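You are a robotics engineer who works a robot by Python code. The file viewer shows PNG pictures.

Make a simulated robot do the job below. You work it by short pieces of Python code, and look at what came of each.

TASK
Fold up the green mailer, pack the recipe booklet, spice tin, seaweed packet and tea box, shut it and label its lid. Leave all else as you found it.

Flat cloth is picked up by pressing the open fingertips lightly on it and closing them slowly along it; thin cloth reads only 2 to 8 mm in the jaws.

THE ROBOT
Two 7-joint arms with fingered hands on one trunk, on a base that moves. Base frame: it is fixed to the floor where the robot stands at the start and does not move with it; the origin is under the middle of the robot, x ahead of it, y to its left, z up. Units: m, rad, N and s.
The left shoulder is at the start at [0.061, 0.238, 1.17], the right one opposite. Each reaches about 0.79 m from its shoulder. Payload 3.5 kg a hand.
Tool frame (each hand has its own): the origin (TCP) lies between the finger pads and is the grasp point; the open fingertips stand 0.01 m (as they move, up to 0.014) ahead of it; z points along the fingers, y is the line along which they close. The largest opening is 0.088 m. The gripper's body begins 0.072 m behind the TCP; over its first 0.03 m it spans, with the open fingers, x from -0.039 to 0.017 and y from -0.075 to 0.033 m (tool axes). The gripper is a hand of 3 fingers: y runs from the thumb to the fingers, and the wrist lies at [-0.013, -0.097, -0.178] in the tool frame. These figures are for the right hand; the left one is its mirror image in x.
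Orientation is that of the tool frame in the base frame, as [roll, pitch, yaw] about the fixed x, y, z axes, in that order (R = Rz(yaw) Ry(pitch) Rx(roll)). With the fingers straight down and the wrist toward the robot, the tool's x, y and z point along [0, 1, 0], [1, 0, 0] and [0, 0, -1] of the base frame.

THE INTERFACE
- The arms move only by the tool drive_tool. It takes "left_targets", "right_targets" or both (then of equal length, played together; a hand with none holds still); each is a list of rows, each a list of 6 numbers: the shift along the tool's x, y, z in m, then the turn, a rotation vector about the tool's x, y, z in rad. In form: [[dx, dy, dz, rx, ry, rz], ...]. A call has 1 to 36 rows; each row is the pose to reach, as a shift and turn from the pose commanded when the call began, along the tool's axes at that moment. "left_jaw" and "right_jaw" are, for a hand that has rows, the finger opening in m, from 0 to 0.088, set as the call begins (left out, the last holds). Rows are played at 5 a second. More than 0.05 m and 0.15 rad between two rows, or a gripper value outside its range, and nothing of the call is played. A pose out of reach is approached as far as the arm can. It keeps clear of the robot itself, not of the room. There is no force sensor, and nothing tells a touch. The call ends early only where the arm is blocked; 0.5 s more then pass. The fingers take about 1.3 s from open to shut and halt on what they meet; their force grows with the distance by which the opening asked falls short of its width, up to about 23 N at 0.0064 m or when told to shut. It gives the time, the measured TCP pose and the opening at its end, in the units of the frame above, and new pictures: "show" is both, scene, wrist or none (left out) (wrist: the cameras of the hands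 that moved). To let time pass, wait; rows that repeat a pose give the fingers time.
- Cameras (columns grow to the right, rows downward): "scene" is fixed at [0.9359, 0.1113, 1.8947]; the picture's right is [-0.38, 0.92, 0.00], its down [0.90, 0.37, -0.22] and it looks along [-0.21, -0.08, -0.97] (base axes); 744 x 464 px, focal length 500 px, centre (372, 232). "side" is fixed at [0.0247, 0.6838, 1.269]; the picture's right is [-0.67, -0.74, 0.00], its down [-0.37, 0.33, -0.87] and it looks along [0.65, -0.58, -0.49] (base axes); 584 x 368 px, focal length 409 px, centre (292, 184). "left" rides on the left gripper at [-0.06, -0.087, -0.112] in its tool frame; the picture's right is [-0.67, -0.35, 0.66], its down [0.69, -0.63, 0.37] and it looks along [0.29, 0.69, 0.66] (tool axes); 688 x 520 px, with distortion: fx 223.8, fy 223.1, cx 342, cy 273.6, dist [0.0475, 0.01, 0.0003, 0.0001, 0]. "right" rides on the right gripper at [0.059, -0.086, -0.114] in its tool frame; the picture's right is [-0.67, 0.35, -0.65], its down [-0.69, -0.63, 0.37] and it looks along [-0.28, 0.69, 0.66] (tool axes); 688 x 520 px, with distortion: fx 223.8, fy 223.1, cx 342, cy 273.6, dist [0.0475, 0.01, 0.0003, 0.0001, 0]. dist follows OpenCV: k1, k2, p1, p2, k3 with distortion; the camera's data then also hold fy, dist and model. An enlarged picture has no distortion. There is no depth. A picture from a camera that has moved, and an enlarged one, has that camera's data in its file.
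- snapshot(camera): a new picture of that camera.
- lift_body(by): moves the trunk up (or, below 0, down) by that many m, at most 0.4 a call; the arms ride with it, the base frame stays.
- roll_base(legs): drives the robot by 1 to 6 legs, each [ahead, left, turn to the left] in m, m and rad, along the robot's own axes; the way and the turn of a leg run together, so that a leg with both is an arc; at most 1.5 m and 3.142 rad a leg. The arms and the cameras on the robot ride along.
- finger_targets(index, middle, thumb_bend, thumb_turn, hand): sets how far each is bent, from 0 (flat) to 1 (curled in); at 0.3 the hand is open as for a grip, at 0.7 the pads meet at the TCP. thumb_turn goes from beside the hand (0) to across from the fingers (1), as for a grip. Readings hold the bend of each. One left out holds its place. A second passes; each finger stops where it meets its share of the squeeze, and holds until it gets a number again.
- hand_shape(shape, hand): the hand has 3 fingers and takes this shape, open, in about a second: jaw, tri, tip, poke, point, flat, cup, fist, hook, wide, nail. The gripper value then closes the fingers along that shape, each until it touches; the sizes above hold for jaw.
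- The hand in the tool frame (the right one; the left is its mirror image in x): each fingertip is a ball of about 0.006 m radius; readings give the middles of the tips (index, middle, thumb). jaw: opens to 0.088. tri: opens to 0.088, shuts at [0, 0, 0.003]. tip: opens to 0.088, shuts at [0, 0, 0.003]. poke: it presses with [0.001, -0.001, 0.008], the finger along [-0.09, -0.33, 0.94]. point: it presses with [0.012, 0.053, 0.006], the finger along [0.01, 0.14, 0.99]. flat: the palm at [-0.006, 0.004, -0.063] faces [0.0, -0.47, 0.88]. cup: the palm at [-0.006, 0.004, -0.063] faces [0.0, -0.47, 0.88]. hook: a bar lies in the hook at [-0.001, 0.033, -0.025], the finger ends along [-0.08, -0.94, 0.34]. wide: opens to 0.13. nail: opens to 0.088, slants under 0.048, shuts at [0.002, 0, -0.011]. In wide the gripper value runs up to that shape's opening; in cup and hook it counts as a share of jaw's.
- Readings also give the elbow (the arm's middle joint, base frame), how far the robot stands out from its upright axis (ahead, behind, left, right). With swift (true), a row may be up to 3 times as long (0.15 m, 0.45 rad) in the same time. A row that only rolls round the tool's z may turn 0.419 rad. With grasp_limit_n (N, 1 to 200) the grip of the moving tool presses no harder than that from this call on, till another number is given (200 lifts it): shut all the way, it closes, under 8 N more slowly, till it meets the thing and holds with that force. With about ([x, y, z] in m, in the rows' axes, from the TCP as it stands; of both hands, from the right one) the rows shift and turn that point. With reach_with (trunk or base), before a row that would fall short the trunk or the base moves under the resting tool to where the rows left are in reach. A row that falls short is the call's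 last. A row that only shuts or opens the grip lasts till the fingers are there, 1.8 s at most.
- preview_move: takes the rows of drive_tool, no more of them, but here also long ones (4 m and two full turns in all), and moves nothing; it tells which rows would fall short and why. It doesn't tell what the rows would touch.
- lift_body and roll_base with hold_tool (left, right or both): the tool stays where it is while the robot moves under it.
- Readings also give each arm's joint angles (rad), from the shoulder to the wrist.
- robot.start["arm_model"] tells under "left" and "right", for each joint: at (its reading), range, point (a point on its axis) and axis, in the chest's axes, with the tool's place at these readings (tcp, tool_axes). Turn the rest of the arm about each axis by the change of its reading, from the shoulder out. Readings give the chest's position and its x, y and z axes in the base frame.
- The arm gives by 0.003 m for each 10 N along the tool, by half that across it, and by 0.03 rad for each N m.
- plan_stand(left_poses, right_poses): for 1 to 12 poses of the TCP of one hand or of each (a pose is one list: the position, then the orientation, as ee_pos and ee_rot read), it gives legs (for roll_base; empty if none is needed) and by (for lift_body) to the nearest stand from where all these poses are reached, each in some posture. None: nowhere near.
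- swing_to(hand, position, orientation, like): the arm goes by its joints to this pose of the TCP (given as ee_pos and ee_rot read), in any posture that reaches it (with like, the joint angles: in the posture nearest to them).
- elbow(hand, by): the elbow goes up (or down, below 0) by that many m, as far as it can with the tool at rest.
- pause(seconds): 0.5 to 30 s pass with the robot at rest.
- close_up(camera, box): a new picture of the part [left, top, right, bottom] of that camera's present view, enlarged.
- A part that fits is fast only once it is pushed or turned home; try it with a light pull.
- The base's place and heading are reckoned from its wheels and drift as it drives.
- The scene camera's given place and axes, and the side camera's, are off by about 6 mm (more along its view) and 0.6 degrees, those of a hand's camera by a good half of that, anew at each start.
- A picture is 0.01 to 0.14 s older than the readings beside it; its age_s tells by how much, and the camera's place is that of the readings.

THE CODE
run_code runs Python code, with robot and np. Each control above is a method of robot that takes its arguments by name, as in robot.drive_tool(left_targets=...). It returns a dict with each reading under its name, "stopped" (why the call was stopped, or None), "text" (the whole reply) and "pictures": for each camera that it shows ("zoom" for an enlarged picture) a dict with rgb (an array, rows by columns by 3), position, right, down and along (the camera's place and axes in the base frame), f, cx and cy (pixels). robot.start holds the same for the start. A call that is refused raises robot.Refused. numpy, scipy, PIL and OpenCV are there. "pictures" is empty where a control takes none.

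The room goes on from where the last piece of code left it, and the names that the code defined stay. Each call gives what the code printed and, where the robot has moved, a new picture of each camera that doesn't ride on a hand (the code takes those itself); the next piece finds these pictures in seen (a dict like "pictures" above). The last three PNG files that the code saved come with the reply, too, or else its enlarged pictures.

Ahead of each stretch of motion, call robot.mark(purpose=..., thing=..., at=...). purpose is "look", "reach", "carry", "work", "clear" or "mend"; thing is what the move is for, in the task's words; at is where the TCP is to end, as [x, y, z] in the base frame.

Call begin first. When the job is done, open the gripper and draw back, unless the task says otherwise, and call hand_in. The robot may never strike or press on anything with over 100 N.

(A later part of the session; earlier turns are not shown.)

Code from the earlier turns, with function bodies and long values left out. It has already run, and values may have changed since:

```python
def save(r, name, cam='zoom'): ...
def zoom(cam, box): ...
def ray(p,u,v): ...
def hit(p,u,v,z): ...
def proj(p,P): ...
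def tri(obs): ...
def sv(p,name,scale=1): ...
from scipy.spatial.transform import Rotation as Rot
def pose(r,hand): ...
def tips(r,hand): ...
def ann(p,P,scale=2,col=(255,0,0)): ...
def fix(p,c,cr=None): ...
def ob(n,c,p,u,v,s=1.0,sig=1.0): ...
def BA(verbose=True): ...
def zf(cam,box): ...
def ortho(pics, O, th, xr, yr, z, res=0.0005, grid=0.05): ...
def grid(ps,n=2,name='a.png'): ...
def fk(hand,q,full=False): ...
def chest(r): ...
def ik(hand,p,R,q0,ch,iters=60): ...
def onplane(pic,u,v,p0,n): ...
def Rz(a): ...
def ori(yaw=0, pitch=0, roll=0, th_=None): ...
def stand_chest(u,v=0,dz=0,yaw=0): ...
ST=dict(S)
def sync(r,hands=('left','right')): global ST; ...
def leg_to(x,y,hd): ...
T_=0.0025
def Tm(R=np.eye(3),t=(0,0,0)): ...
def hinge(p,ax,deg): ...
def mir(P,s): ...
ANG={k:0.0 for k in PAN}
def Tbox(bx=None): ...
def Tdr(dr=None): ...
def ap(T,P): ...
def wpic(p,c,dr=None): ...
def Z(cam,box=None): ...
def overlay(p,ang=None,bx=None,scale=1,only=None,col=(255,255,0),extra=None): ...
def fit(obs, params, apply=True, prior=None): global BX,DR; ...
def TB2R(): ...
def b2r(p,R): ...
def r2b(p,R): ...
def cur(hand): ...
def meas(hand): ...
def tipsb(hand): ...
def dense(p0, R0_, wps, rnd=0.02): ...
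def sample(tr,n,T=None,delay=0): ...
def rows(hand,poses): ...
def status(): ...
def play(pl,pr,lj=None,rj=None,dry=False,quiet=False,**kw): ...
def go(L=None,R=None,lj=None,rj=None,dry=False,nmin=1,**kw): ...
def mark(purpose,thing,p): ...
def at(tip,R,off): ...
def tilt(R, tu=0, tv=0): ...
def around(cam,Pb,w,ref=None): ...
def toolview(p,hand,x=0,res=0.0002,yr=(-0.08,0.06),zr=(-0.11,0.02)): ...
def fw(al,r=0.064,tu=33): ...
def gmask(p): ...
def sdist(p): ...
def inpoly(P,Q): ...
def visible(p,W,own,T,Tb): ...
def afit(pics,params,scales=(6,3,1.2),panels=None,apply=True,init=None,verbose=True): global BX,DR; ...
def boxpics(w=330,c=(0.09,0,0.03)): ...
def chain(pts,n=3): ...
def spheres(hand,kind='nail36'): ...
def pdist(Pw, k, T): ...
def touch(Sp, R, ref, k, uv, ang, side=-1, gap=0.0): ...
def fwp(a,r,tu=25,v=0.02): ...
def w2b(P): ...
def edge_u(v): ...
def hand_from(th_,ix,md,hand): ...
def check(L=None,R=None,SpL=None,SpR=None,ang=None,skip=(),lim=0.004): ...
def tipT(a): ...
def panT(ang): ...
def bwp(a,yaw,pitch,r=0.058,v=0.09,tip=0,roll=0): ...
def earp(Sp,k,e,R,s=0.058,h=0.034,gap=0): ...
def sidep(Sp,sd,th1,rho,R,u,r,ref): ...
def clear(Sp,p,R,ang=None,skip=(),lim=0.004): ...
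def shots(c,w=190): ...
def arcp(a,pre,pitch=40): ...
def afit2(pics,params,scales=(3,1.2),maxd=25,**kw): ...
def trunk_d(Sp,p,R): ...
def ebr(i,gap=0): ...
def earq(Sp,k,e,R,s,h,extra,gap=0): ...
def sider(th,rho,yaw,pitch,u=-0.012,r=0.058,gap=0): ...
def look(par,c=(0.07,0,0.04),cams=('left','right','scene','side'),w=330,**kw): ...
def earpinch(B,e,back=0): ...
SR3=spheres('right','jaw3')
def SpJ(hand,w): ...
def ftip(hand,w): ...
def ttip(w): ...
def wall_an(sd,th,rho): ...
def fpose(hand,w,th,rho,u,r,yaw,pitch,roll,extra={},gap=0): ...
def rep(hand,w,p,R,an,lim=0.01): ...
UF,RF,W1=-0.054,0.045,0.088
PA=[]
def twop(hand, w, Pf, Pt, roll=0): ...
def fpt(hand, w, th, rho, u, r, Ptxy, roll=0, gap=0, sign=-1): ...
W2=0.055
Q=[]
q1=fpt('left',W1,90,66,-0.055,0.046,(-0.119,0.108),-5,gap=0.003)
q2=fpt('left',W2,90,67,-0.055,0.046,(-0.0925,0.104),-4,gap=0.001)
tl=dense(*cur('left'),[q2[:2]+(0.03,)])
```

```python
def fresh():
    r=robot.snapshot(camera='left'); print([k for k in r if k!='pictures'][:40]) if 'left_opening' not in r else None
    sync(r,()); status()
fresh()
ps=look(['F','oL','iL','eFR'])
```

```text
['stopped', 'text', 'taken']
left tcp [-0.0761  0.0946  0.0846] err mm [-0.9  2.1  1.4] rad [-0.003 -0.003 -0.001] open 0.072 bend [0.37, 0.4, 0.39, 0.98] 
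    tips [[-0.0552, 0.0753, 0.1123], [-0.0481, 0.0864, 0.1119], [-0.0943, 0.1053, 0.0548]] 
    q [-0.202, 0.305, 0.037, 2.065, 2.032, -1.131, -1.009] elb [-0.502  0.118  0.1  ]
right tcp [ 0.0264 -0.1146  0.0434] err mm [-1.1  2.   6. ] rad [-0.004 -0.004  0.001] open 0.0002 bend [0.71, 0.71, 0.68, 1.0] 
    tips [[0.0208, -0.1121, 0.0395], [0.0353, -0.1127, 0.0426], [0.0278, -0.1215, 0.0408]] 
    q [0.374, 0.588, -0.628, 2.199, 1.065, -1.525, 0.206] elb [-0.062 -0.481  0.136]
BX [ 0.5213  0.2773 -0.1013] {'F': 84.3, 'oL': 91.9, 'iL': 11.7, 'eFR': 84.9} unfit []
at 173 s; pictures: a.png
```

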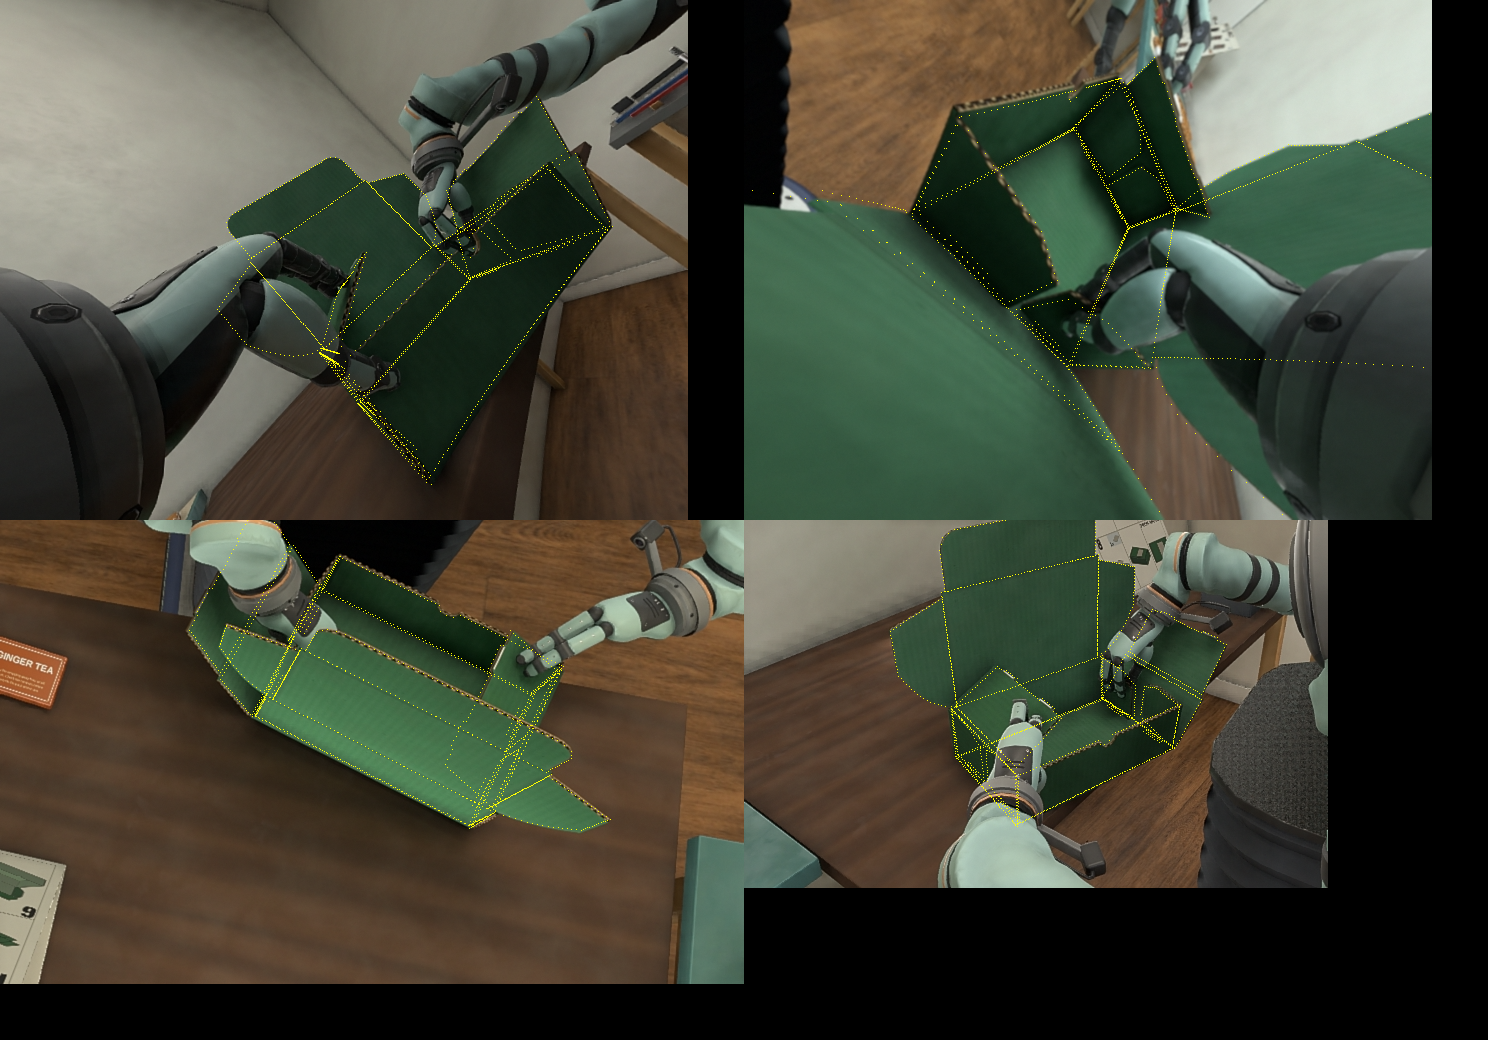

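```python
ps=[Z('left',(270,220,450,420)),Z('right',(320,40,490,220)),Z('side',(185,150,305,280)),Z('scene',(535,150,615,230))]
grid(ps,2,'b.png')
print(ST['text'])
```

```text
taken
at 173 s; pictures: b.png
```

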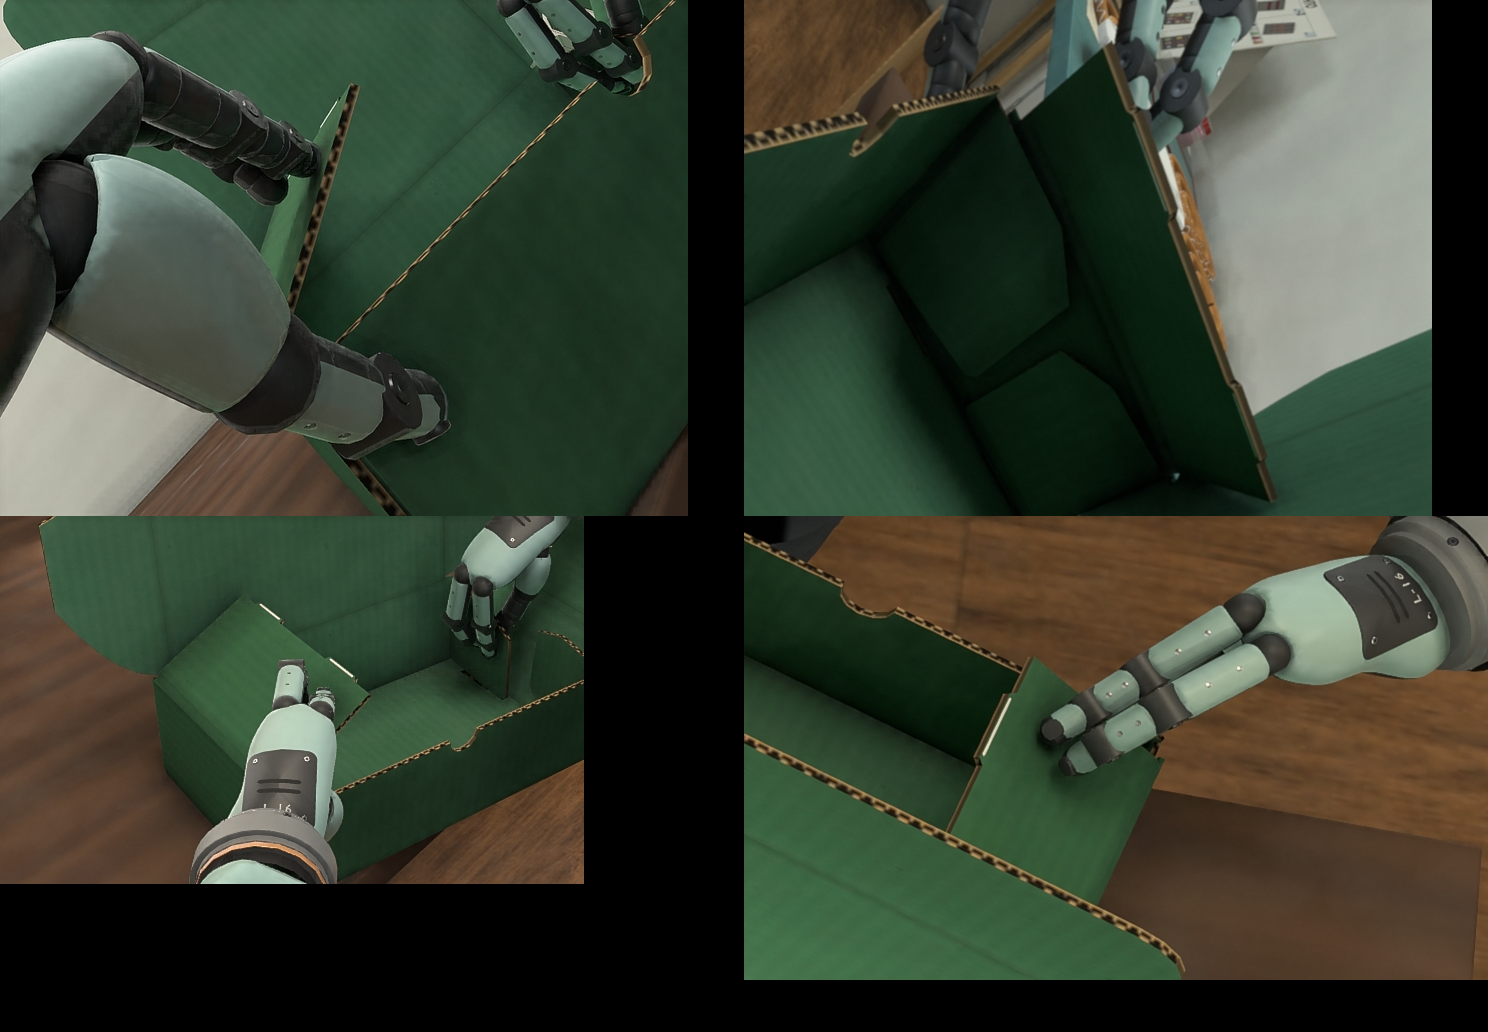

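```python
ANG.update({'oL':90.5,'sL':40,'iL':18})
Wn=0.071
Q=[]
for rho,uf,xy in((74,-0.050,(-0.093,0.106)),(90,-0.047,(-0.0925,0.109))):
    p,R,an=fpt('left',Wn,90,rho,uf,0.046,xy,-3,gap=-0.001); Q.append((p,R)); rep('left',Wn,p,R,{**an,'F':84,'eFL':90},0.012)
mark('work','mailer left inner wall',Q[-1][0])
go([(p,R,0.011) for p,R in Q],None)
ANG.update({'oL':88,'sL':50,'iL':38})
ps=look(['BX','F','B','oL','iL','eFR','oR'])
```

```text
tcp [-0.0733  0.0919  0.0684] f [-0.05   0.077  0.099] t [-0.093  0.106  0.034] {'F': (2.7, 9), 'eFL': (10.5, 9), 'iL': (-1.0, 19)} (0.132, 38)
  tcp [-0.0714  0.0912  0.0571] f [-0.047  0.073  0.085] t [-0.093  0.109  0.026] {'F': (3.1, 9), 'eFL': (8.5, 9), 'oL': (11.7, 9), 'iL': (-1.0, 29)} (0.145, 38)
6 rows; clock 174.5
left tcp [-0.0731  0.0907  0.0599] err mm [-1.7 -0.4  2.8] rad [-0.006 -0.003  0.002] open 0.0699 bend [0.38, 0.41, 0.41, 0.98] 
    tips [[-0.0542, 0.0688, 0.0835], [-0.0454, 0.0798, 0.0854], [-0.0884, 0.1025, 0.0327]] 
    q [-0.129, 0.37, -0.01, 1.962, 2.07, -1.206, -1.012] elb [-0.483  0.141  0.102]
right tcp [ 0.0262 -0.1147  0.0435] err mm [-1.3  1.9  6.1] rad [-0.003 -0.005  0.003] open 0.0002 bend [0.71, 0.71, 0.68, 1.0] 
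    tips [[0.0206, -0.1122, 0.0396], [0.0351, -0.1128, 0.0428], [0.0276, -0.1216, 0.0409]] 
    q [0.374, 0.588, -0.628, 2.199, 1.065, -1.525, 0.206] elb [-0.065 -0.478  0.135]
BX [ 0.5213  0.278  -0.1026] {'F': 86.4, 'B': 89.0, 'oL': 91.5, 'iL': 39.9, 'eFR': 85.8, 'oR': 54.0} unfit []
at 174 s; pictures: scene, side, a.png
```

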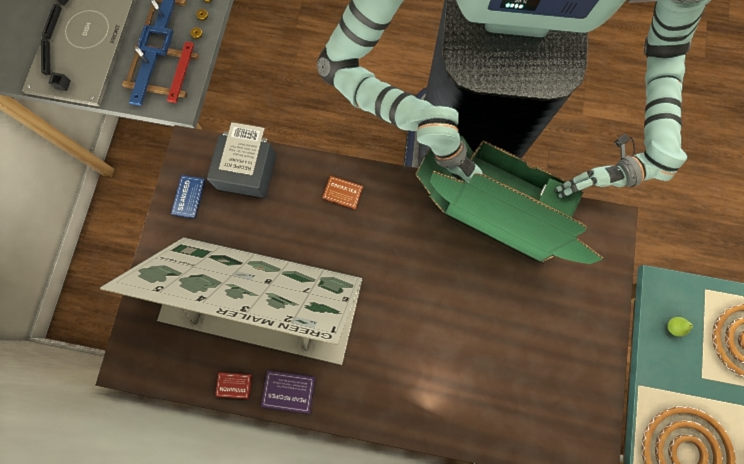

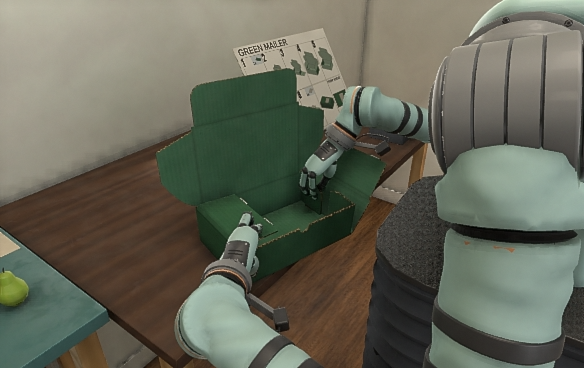

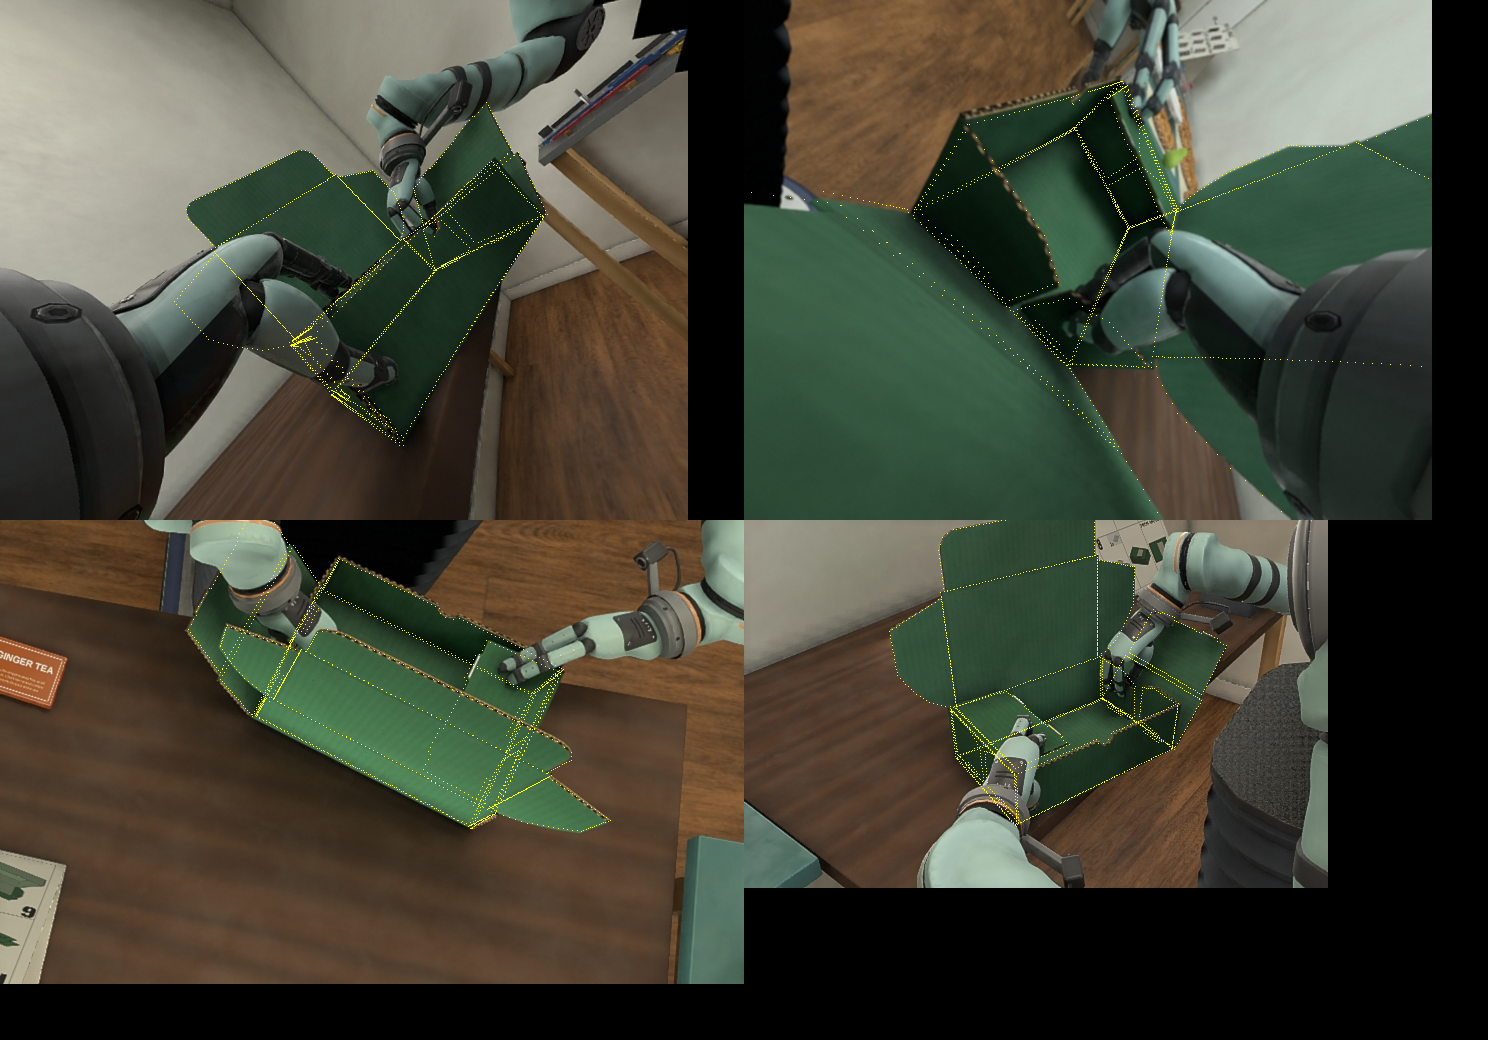

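```python
Wn=0.086; Q=[]
for rho,uf,xy in((93,-0.047,(-0.116,0.114)),(97,-0.046,(-0.104,0.137)),(101,-0.045,(-0.079,0.153)),(105,-0.044,(-0.048,0.158))):
    p,R,an=fpt('left',Wn,89,rho,uf,0.046,xy,0,gap=-0.0015); Q.append((p,R)); rep('left',Wn,p,R,{**an,'F':86,'eFL':90,'oL':84},0.015)
check([(p,R,0.03) for p,R in Q],None,SpJ('left',Wn),SR3,skip=('iL',),lim=0.008)
go([(p,R,0.03) for p,R in Q],None,dry=True)
```

```text
tcp [-0.0829  0.0936  0.0564] f [-0.047  0.074  0.083] t [-0.116  0.114  0.026] {'iL': (-5.9, 19)} (0.113, 38)
  tcp [-0.0763  0.1052  0.0583] f [-0.046  0.074  0.08 ] t [-0.104  0.137  0.033] {'iL': (-5.0, 29)} (0.171, 38)
  tcp [-0.0632  0.1136  0.0554] f [-0.045  0.074  0.076] t [-0.079  0.153  0.031] {'iL': (-4.7, 29)} (0.207, 18)
  tcp [-0.047   0.1167  0.0497] f [-0.044  0.074  0.072] t [-0.048  0.158  0.023] {'iL': (-4.4, 29)} (0.209, 19)
rows 15 hand-hand min 0.152
15 rows every row is in reach
left fingertips at the last pose, as now bent (base frame): [[0.473, 0.369, 0.848], [0.487, 0.368, 0.851], [0.481, 0.429, 0.812]]
at 174 s; pictures: scene, side
```

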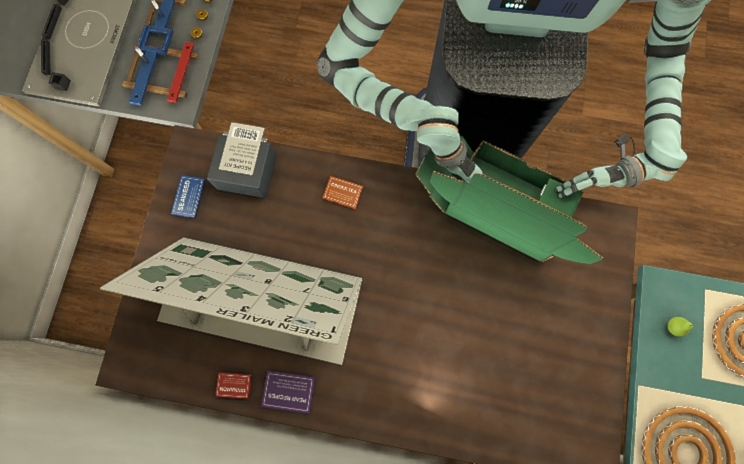

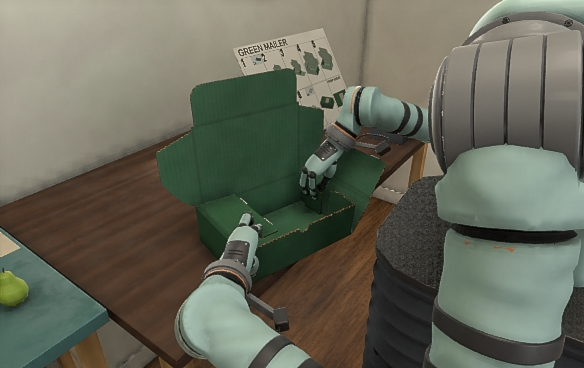

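```python
mark('work','mailer left inner wall',Q[-1][0])
go([(p,R,0.035) for p,R in Q],None,lj=Wn)
ANG.update({'oL':86,'sL':56,'iL':52})
ps=look(['BX','F','B','oL','iL','eFR','oR'])
```

```text
13 rows; clock 177.6
left tcp [-0.0472  0.1177  0.0525] err mm [-0.2  1.   2.9] rad [-0.009 -0.004 -0.004] open 0.0801 bend [0.32, 0.31, 0.33, 0.97] 
    tips [[-0.0512, 0.0746, 0.0774], [-0.0377, 0.0752, 0.076], [-0.0482, 0.1579, 0.0246]] 
    q [0.503, 0.677, -0.389, 1.45, 2.574, -1.904, -0.956] elb [-0.331  0.263  0.173]
right tcp [ 0.0261 -0.1149  0.0434] err mm [-1.5  2.2  6. ] rad [-0.004 -0.005  0.003] open 0.0002 bend [0.71, 0.71, 0.68, 1.0] 
    tips [[0.0205, -0.1124, 0.0395], [0.0367, -0.1133, 0.0427], [0.0275, -0.1219, 0.0408]] 
    q [0.372, 0.588, -0.63, 2.201, 1.063, -1.525, 0.206] elb [-0.062 -0.481  0.137]
BX [ 0.5214  0.2764 -0.0997] {'F': 84.6, 'B': 89.0, 'oL': 89.1, 'iL': 46.4, 'eFR': 86.2, 'oR': 55.5} unfit []
at 178 s; pictures: scene, side, a.png
```

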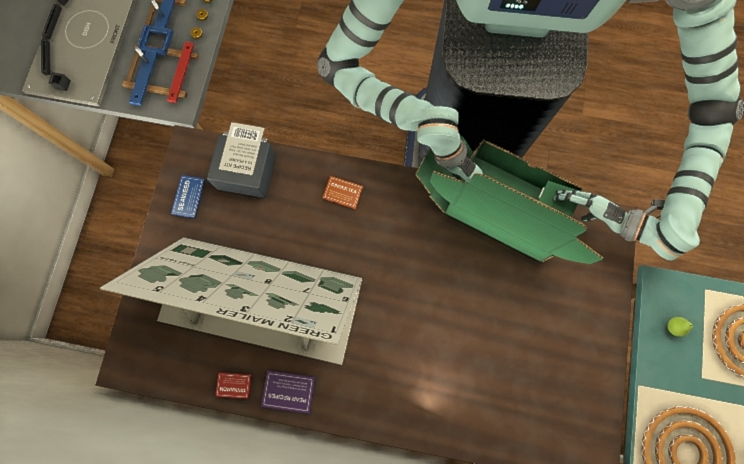

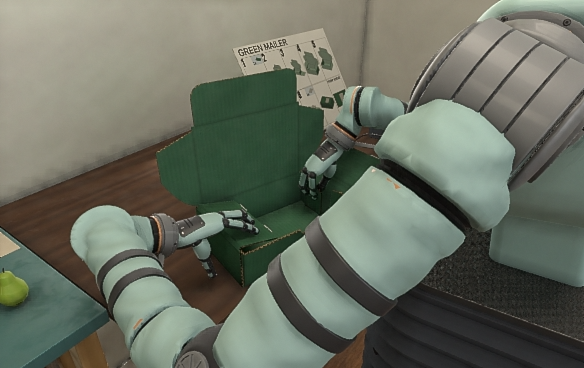

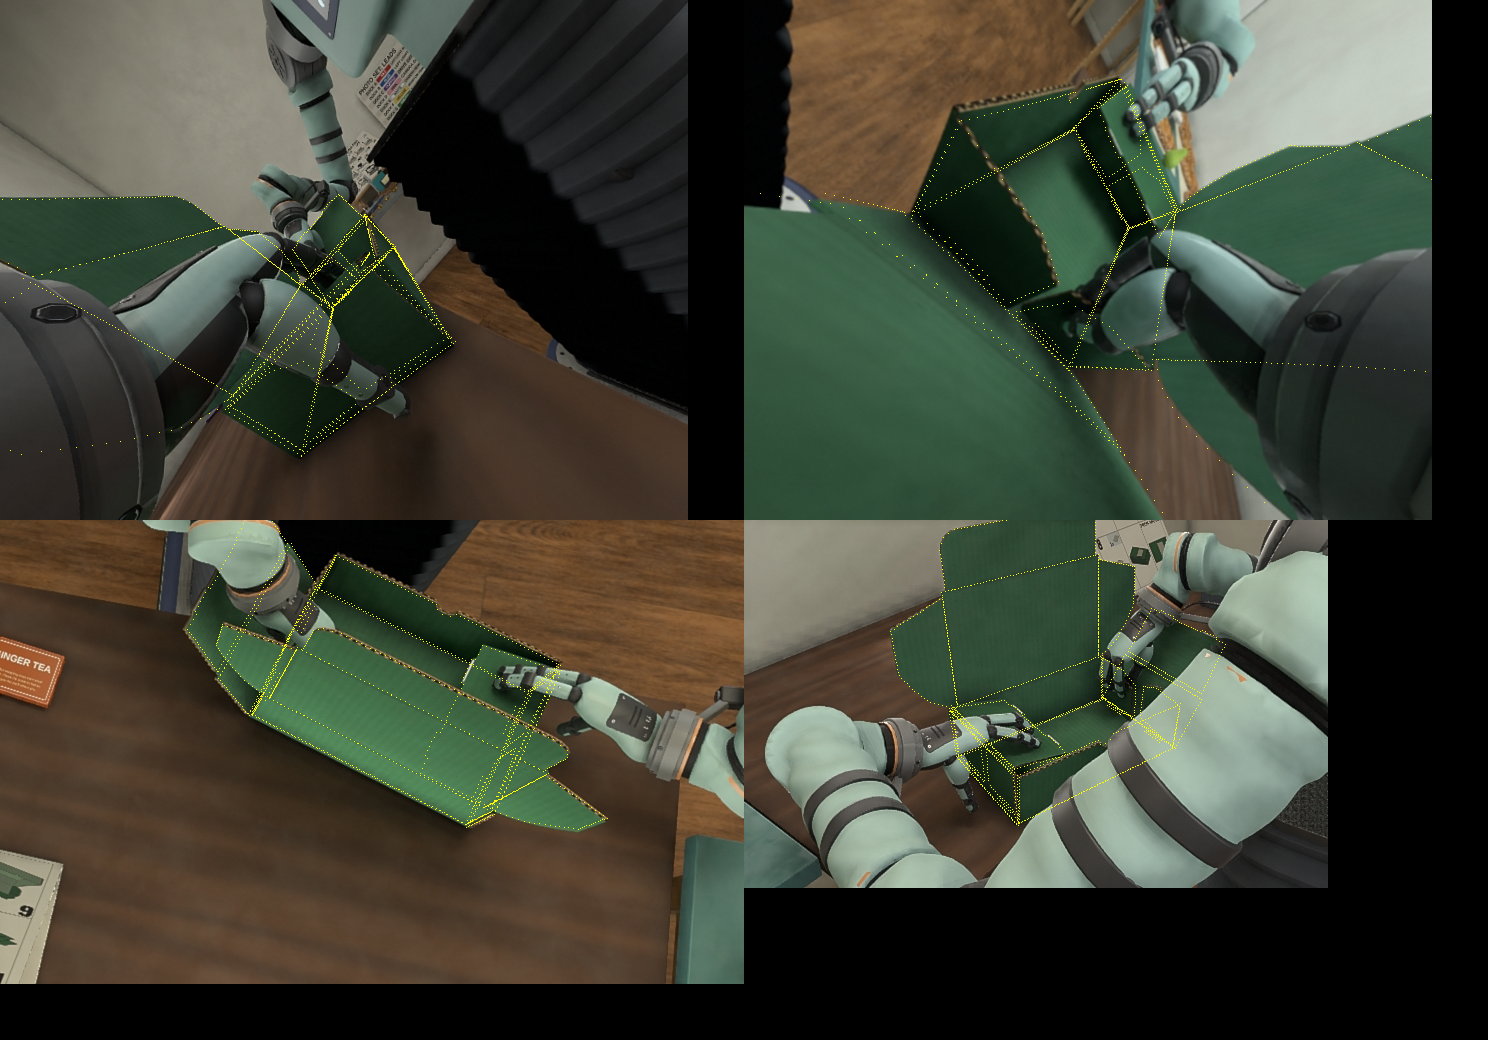

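```python
def nut(hand,rho,u,r,zt,th=90,gap=-0.0005,tv=0.1325):
    s=1 if hand=='left' else -1; sd='L' if s>0 else 'R'; an=wall_an(sd,th,rho)
    Pf=ap(panT({**ANG,**an})['i'+sd],[u,s*(0.2055+r),-T_-0.006-gap]); Pt=np.array([u-0.002,s*tv,zt])
    w=max(0,(np.linalg.norm(Pf-Pt)-0.013)/0.984); p,R=twop(hand,w,Pf,Pt); return w,p,R,an
for rho,r,zt in((112,.046,.042),(126,.046,.040),(140,.046,.038),(155,.047,.034),(168,.047,.032),(180,.047,.030)):
    w,p,R,an=nut('left',rho,-0.044,r,zt); print(rho,round(w,4),np.degrees(np.arcsin(R[2,1])).round(1)); rep('left',w,p,R,{**an,'F':88,'eFL':90,'eBL':90},0.008)
w,p,R,an=nut('left',127,-0.044,.046,.040)
mark('work','mailer left inner wall',p)
tl=dense(*cur('left'),[(p,R,0.04)])
play(sample(tl,4,3),None,lj=round(w,4))
ANG.update(an)
ps=look(['BX','F','B','oL','iL','eFR','oR'])
```

```text
112 0.0524 23.7
  tcp [-0.046   0.1034  0.0568] f [-0.044  0.073  0.067] t [-0.046  0.133  0.042] {'eFL': (4.4, 9), 'oL': (1.4, 9), 'iL': (-0.5, 19)} (0.208, 19)
126 0.0459 16.6
  tcp [-0.046   0.1049  0.0503] f [-0.044  0.077  0.056] t [-0.046  0.133  0.04 ] {'eFL': (4.6, 9), 'oL': (1.6, 9), 'iL': (-0.4, 19)} (0.209, 16)
140 0.0381 9.6
  tcp [-0.046   0.1076  0.0444] f [-0.044  0.083  0.046] t [-0.046  0.133  0.038] {'eFL': (4.5, 9), 'oL': (1.5, 9), 'iL': (-0.5, 19)} (0.21, 13)
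155 0.0289 3.6
  tcp [-0.046   0.1116  0.0376] f [-0.044  0.091  0.036] t [-0.046  0.133  0.034] {'eFL': (4.7, 9), 'oL': (1.7, 9), 'sL': (7.6, 4), 'iL': (-0.5, 19)} (0.211, 13)
168 0.0193 -2.1
  tcp [-0.046   0.1161  0.0339] f [-0.044  0.101  0.03 ] t [-0.046  0.133  0.032] {'eFL': (4.5, 9), 'oL': (1.5, 9), 'sL': (6.2, 3), 'iL': (-0.7, 19)} (0.211, 10)
180 0.0097 -6.4
  tcp [-0.046   0.1206  0.0315] f [-0.044  0.11   0.027] t [-0.046  0.133  0.03 ] {'eFL': (3.1, 19), 'oL': (1.8, 9), 'sL': (5.9, 3), 'iL': (-0.4, 19)} (0.211, 10)
4 rows; clock 178.9
left tcp [-0.0469  0.1053  0.052 ] err mm [-0.8  0.3  2.2] rad [-0.001 -0.006 -0.   ] open 0.0561 bend [0.39, 0.4, 0.5, 1.0] 
    tips [[-0.0517, 0.0669, 0.0588], [-0.0386, 0.0655, 0.0606], [-0.0467, 0.1312, 0.0429]] 
    q [0.532, 0.702, -0.443, 1.656, 2.292, -1.833, -0.791] elb [-0.323  0.277  0.178]
right tcp [ 0.0259 -0.115   0.043 ] err mm [-1.2  0.7  5.6] rad [-0.003 -0.005  0.003] open 0.0002 bend [0.71, 0.71, 0.68, 1.0] 
    tips [[0.0203, -0.1125, 0.0391], [0.0368, -0.1136, 0.0416], [0.0264, -0.1234, 0.0416]] 
    q [0.372, 0.588, -0.63, 2.203, 1.063, -1.525, 0.206] elb [-0.066 -0.477  0.138]
BX [ 0.5213  0.2766 -0.0988] {'F': 81.3, 'B': 89.2, 'oL': 89.4, 'iL': 55.2, 'eFR': 87.2, 'oR': 55.2} unfit []
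at 180 s; pictures: scene, side, a.png
```

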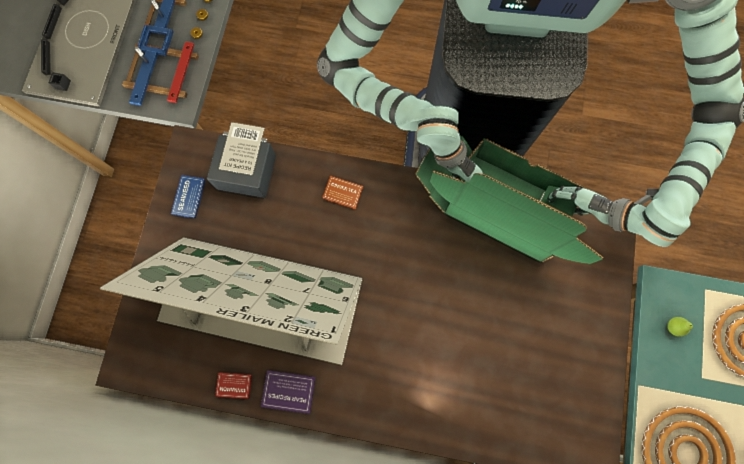

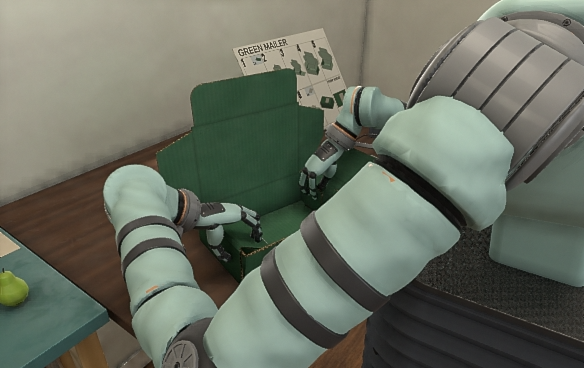

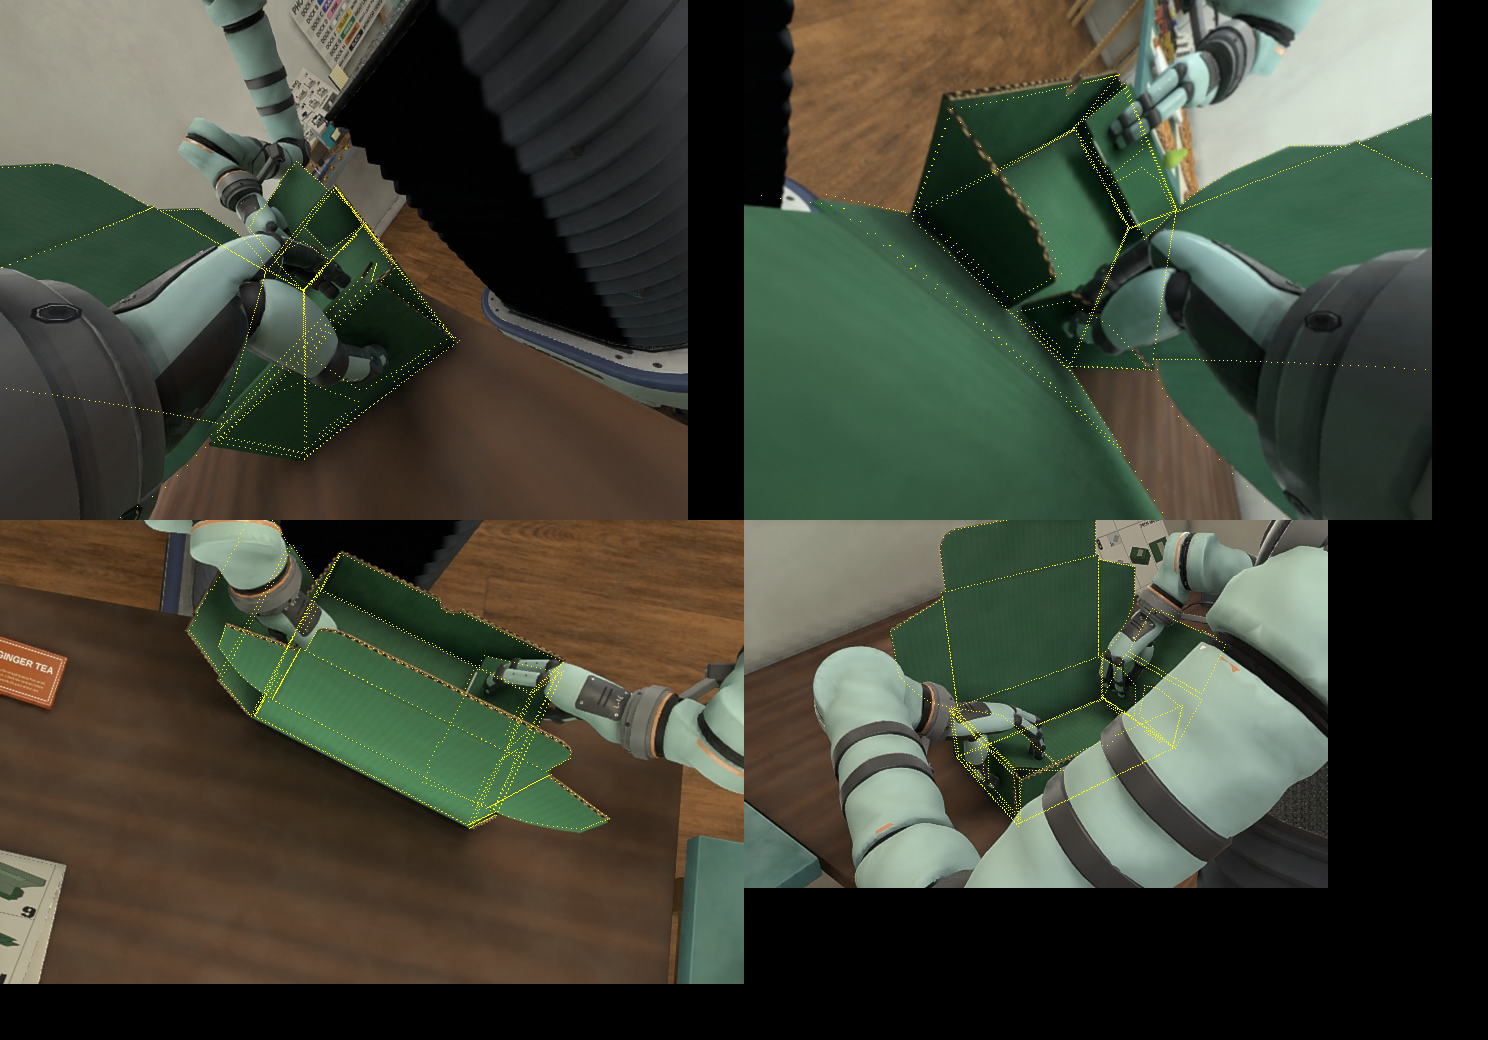

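```python
w,p,R,an=nut('left',156,-0.044,.046,.036); print(w,p)
mark('work','mailer left inner wall',p)
tl=dense(*cur('left'),[(p,R,0.04)])
play(sample(tl,4,3),None,lj=round(w,4))
ANG.update(wall_an('L',90,145))
ps=look(['BX','F','B','oL','iL','eFR','oR'])
```

```text
0.027728919100632517 [-0.046   0.1121  0.0389]
4 rows; clock 180.9
left tcp [-0.0463  0.1089  0.0496] err mm [-0.2 -3.2 10.8] rad [-0.032 -0.007  0.001] open 0.0463 bend [0.44, 0.42, 0.56, 1.0] 
    tips [[-0.0505, 0.0735, 0.049], [-0.038, 0.0722, 0.0497], [-0.0463, 0.1299, 0.0465]] 
    q [0.585, 0.735, -0.524, 1.761, 2.11, -1.822, -0.651] elb [-0.312  0.283  0.191]
right tcp [ 0.0248 -0.1156  0.0429] err mm [-2.4  0.3  5.5] rad [-0.001 -0.005  0.004] open 0.0002 bend [0.71, 0.71, 0.68, 1.0] 
    tips [[0.0197, -0.1148, 0.0392], [0.0357, -0.1142, 0.0416], [0.0263, -0.1242, 0.0411]] 
    q [0.372, 0.588, -0.63, 2.197, 1.063, -1.522, 0.202] elb [-0.066 -0.476  0.137]
BX [ 0.5217  0.2774 -0.1024] {'F': 81.9, 'B': 89.3, 'oL': 92.0, 'iL': 93.7, 'eFR': 85.5, 'oR': 54.7} unfit []
at 181 s; pictures: scene, side, a.png
```

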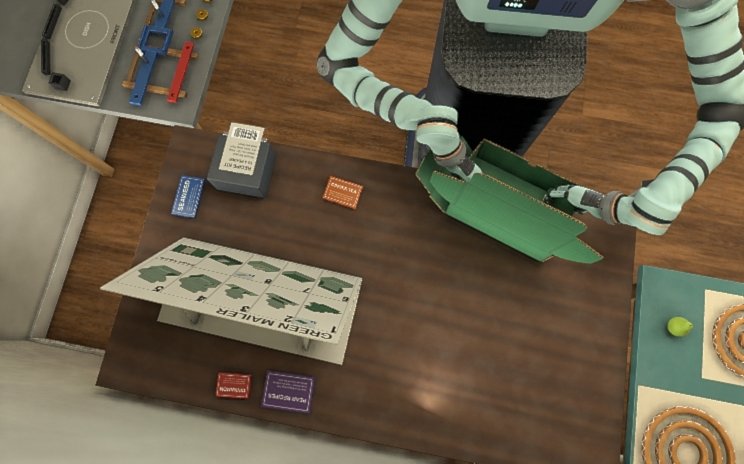

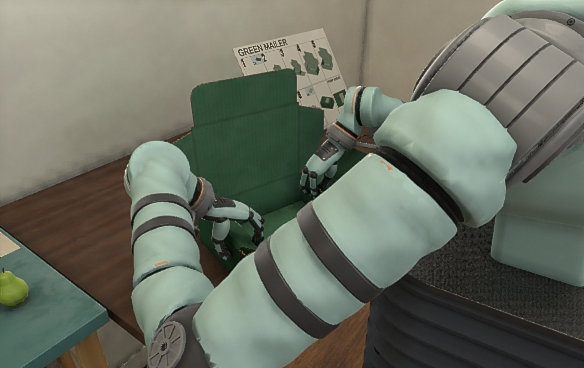

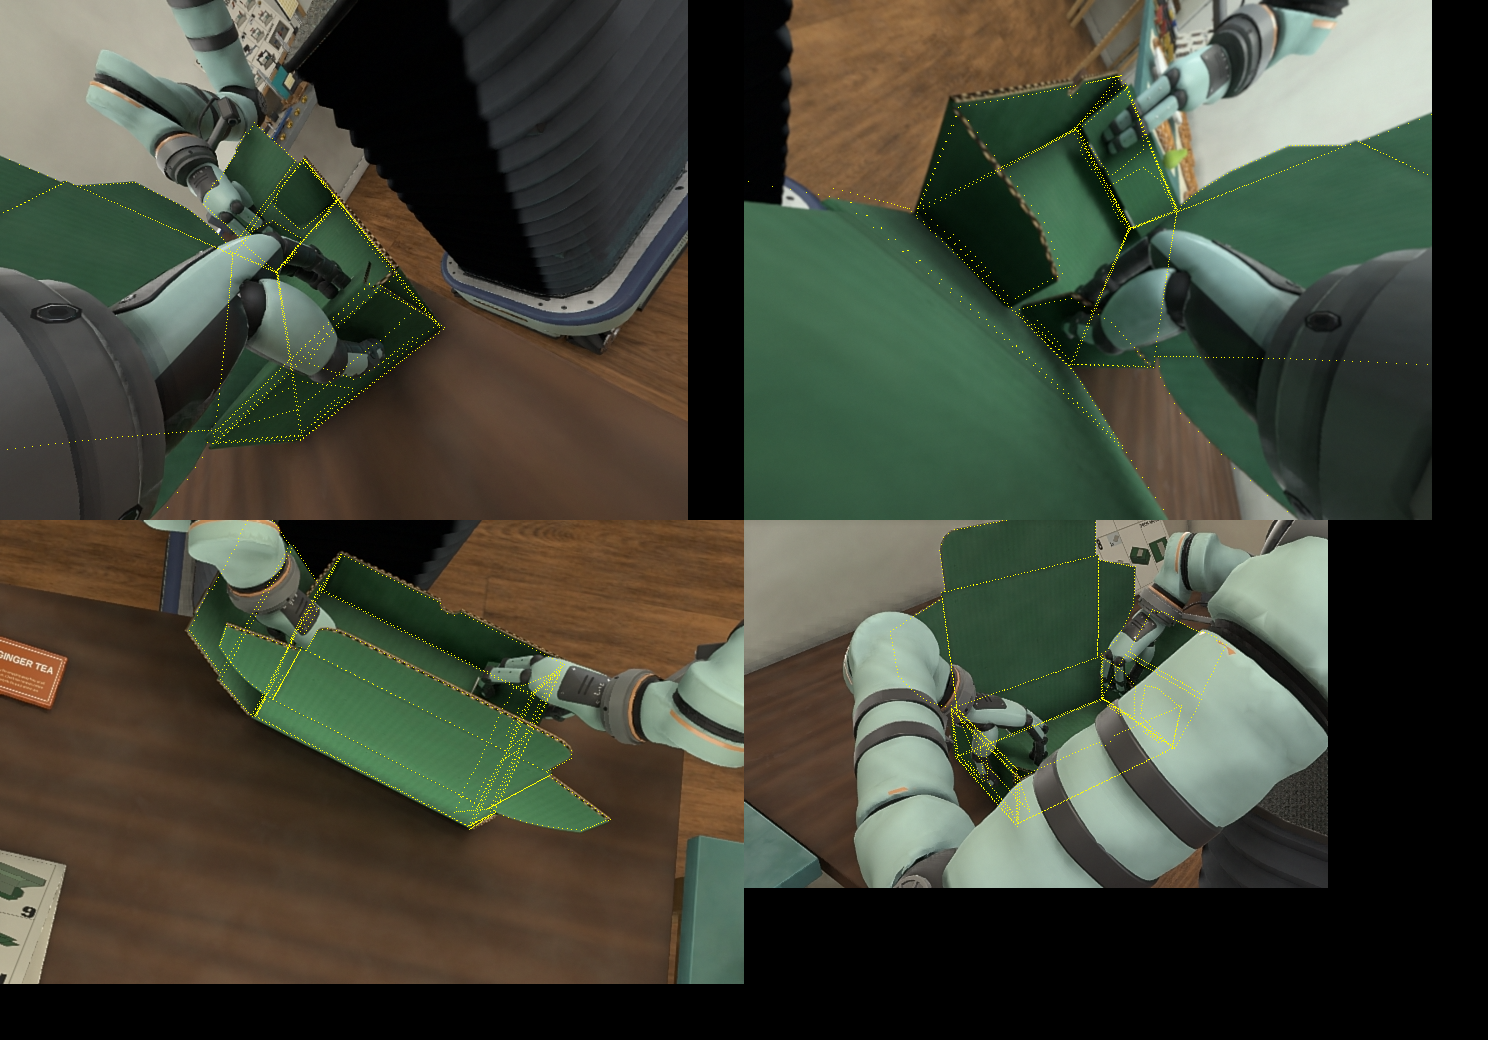

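```python
ANG.update(wall_an('L',91,131))
ps=[Z('left',(300,230,450,380)),Z('right',(320,55,450,200)),Z('right',(370,150,470,260)),Z('scene',(545,175,605,225))]
def bright(p,g=0.6): return (255*(p['rgb']/255.)**g).astype(np.uint8)
grid([bright(p) for p in ps],2,'b.png'); grid([overlay(p) for p in ps],2,'a.png')
```

```text
at 181 s; pictures: b.png, a.png
```

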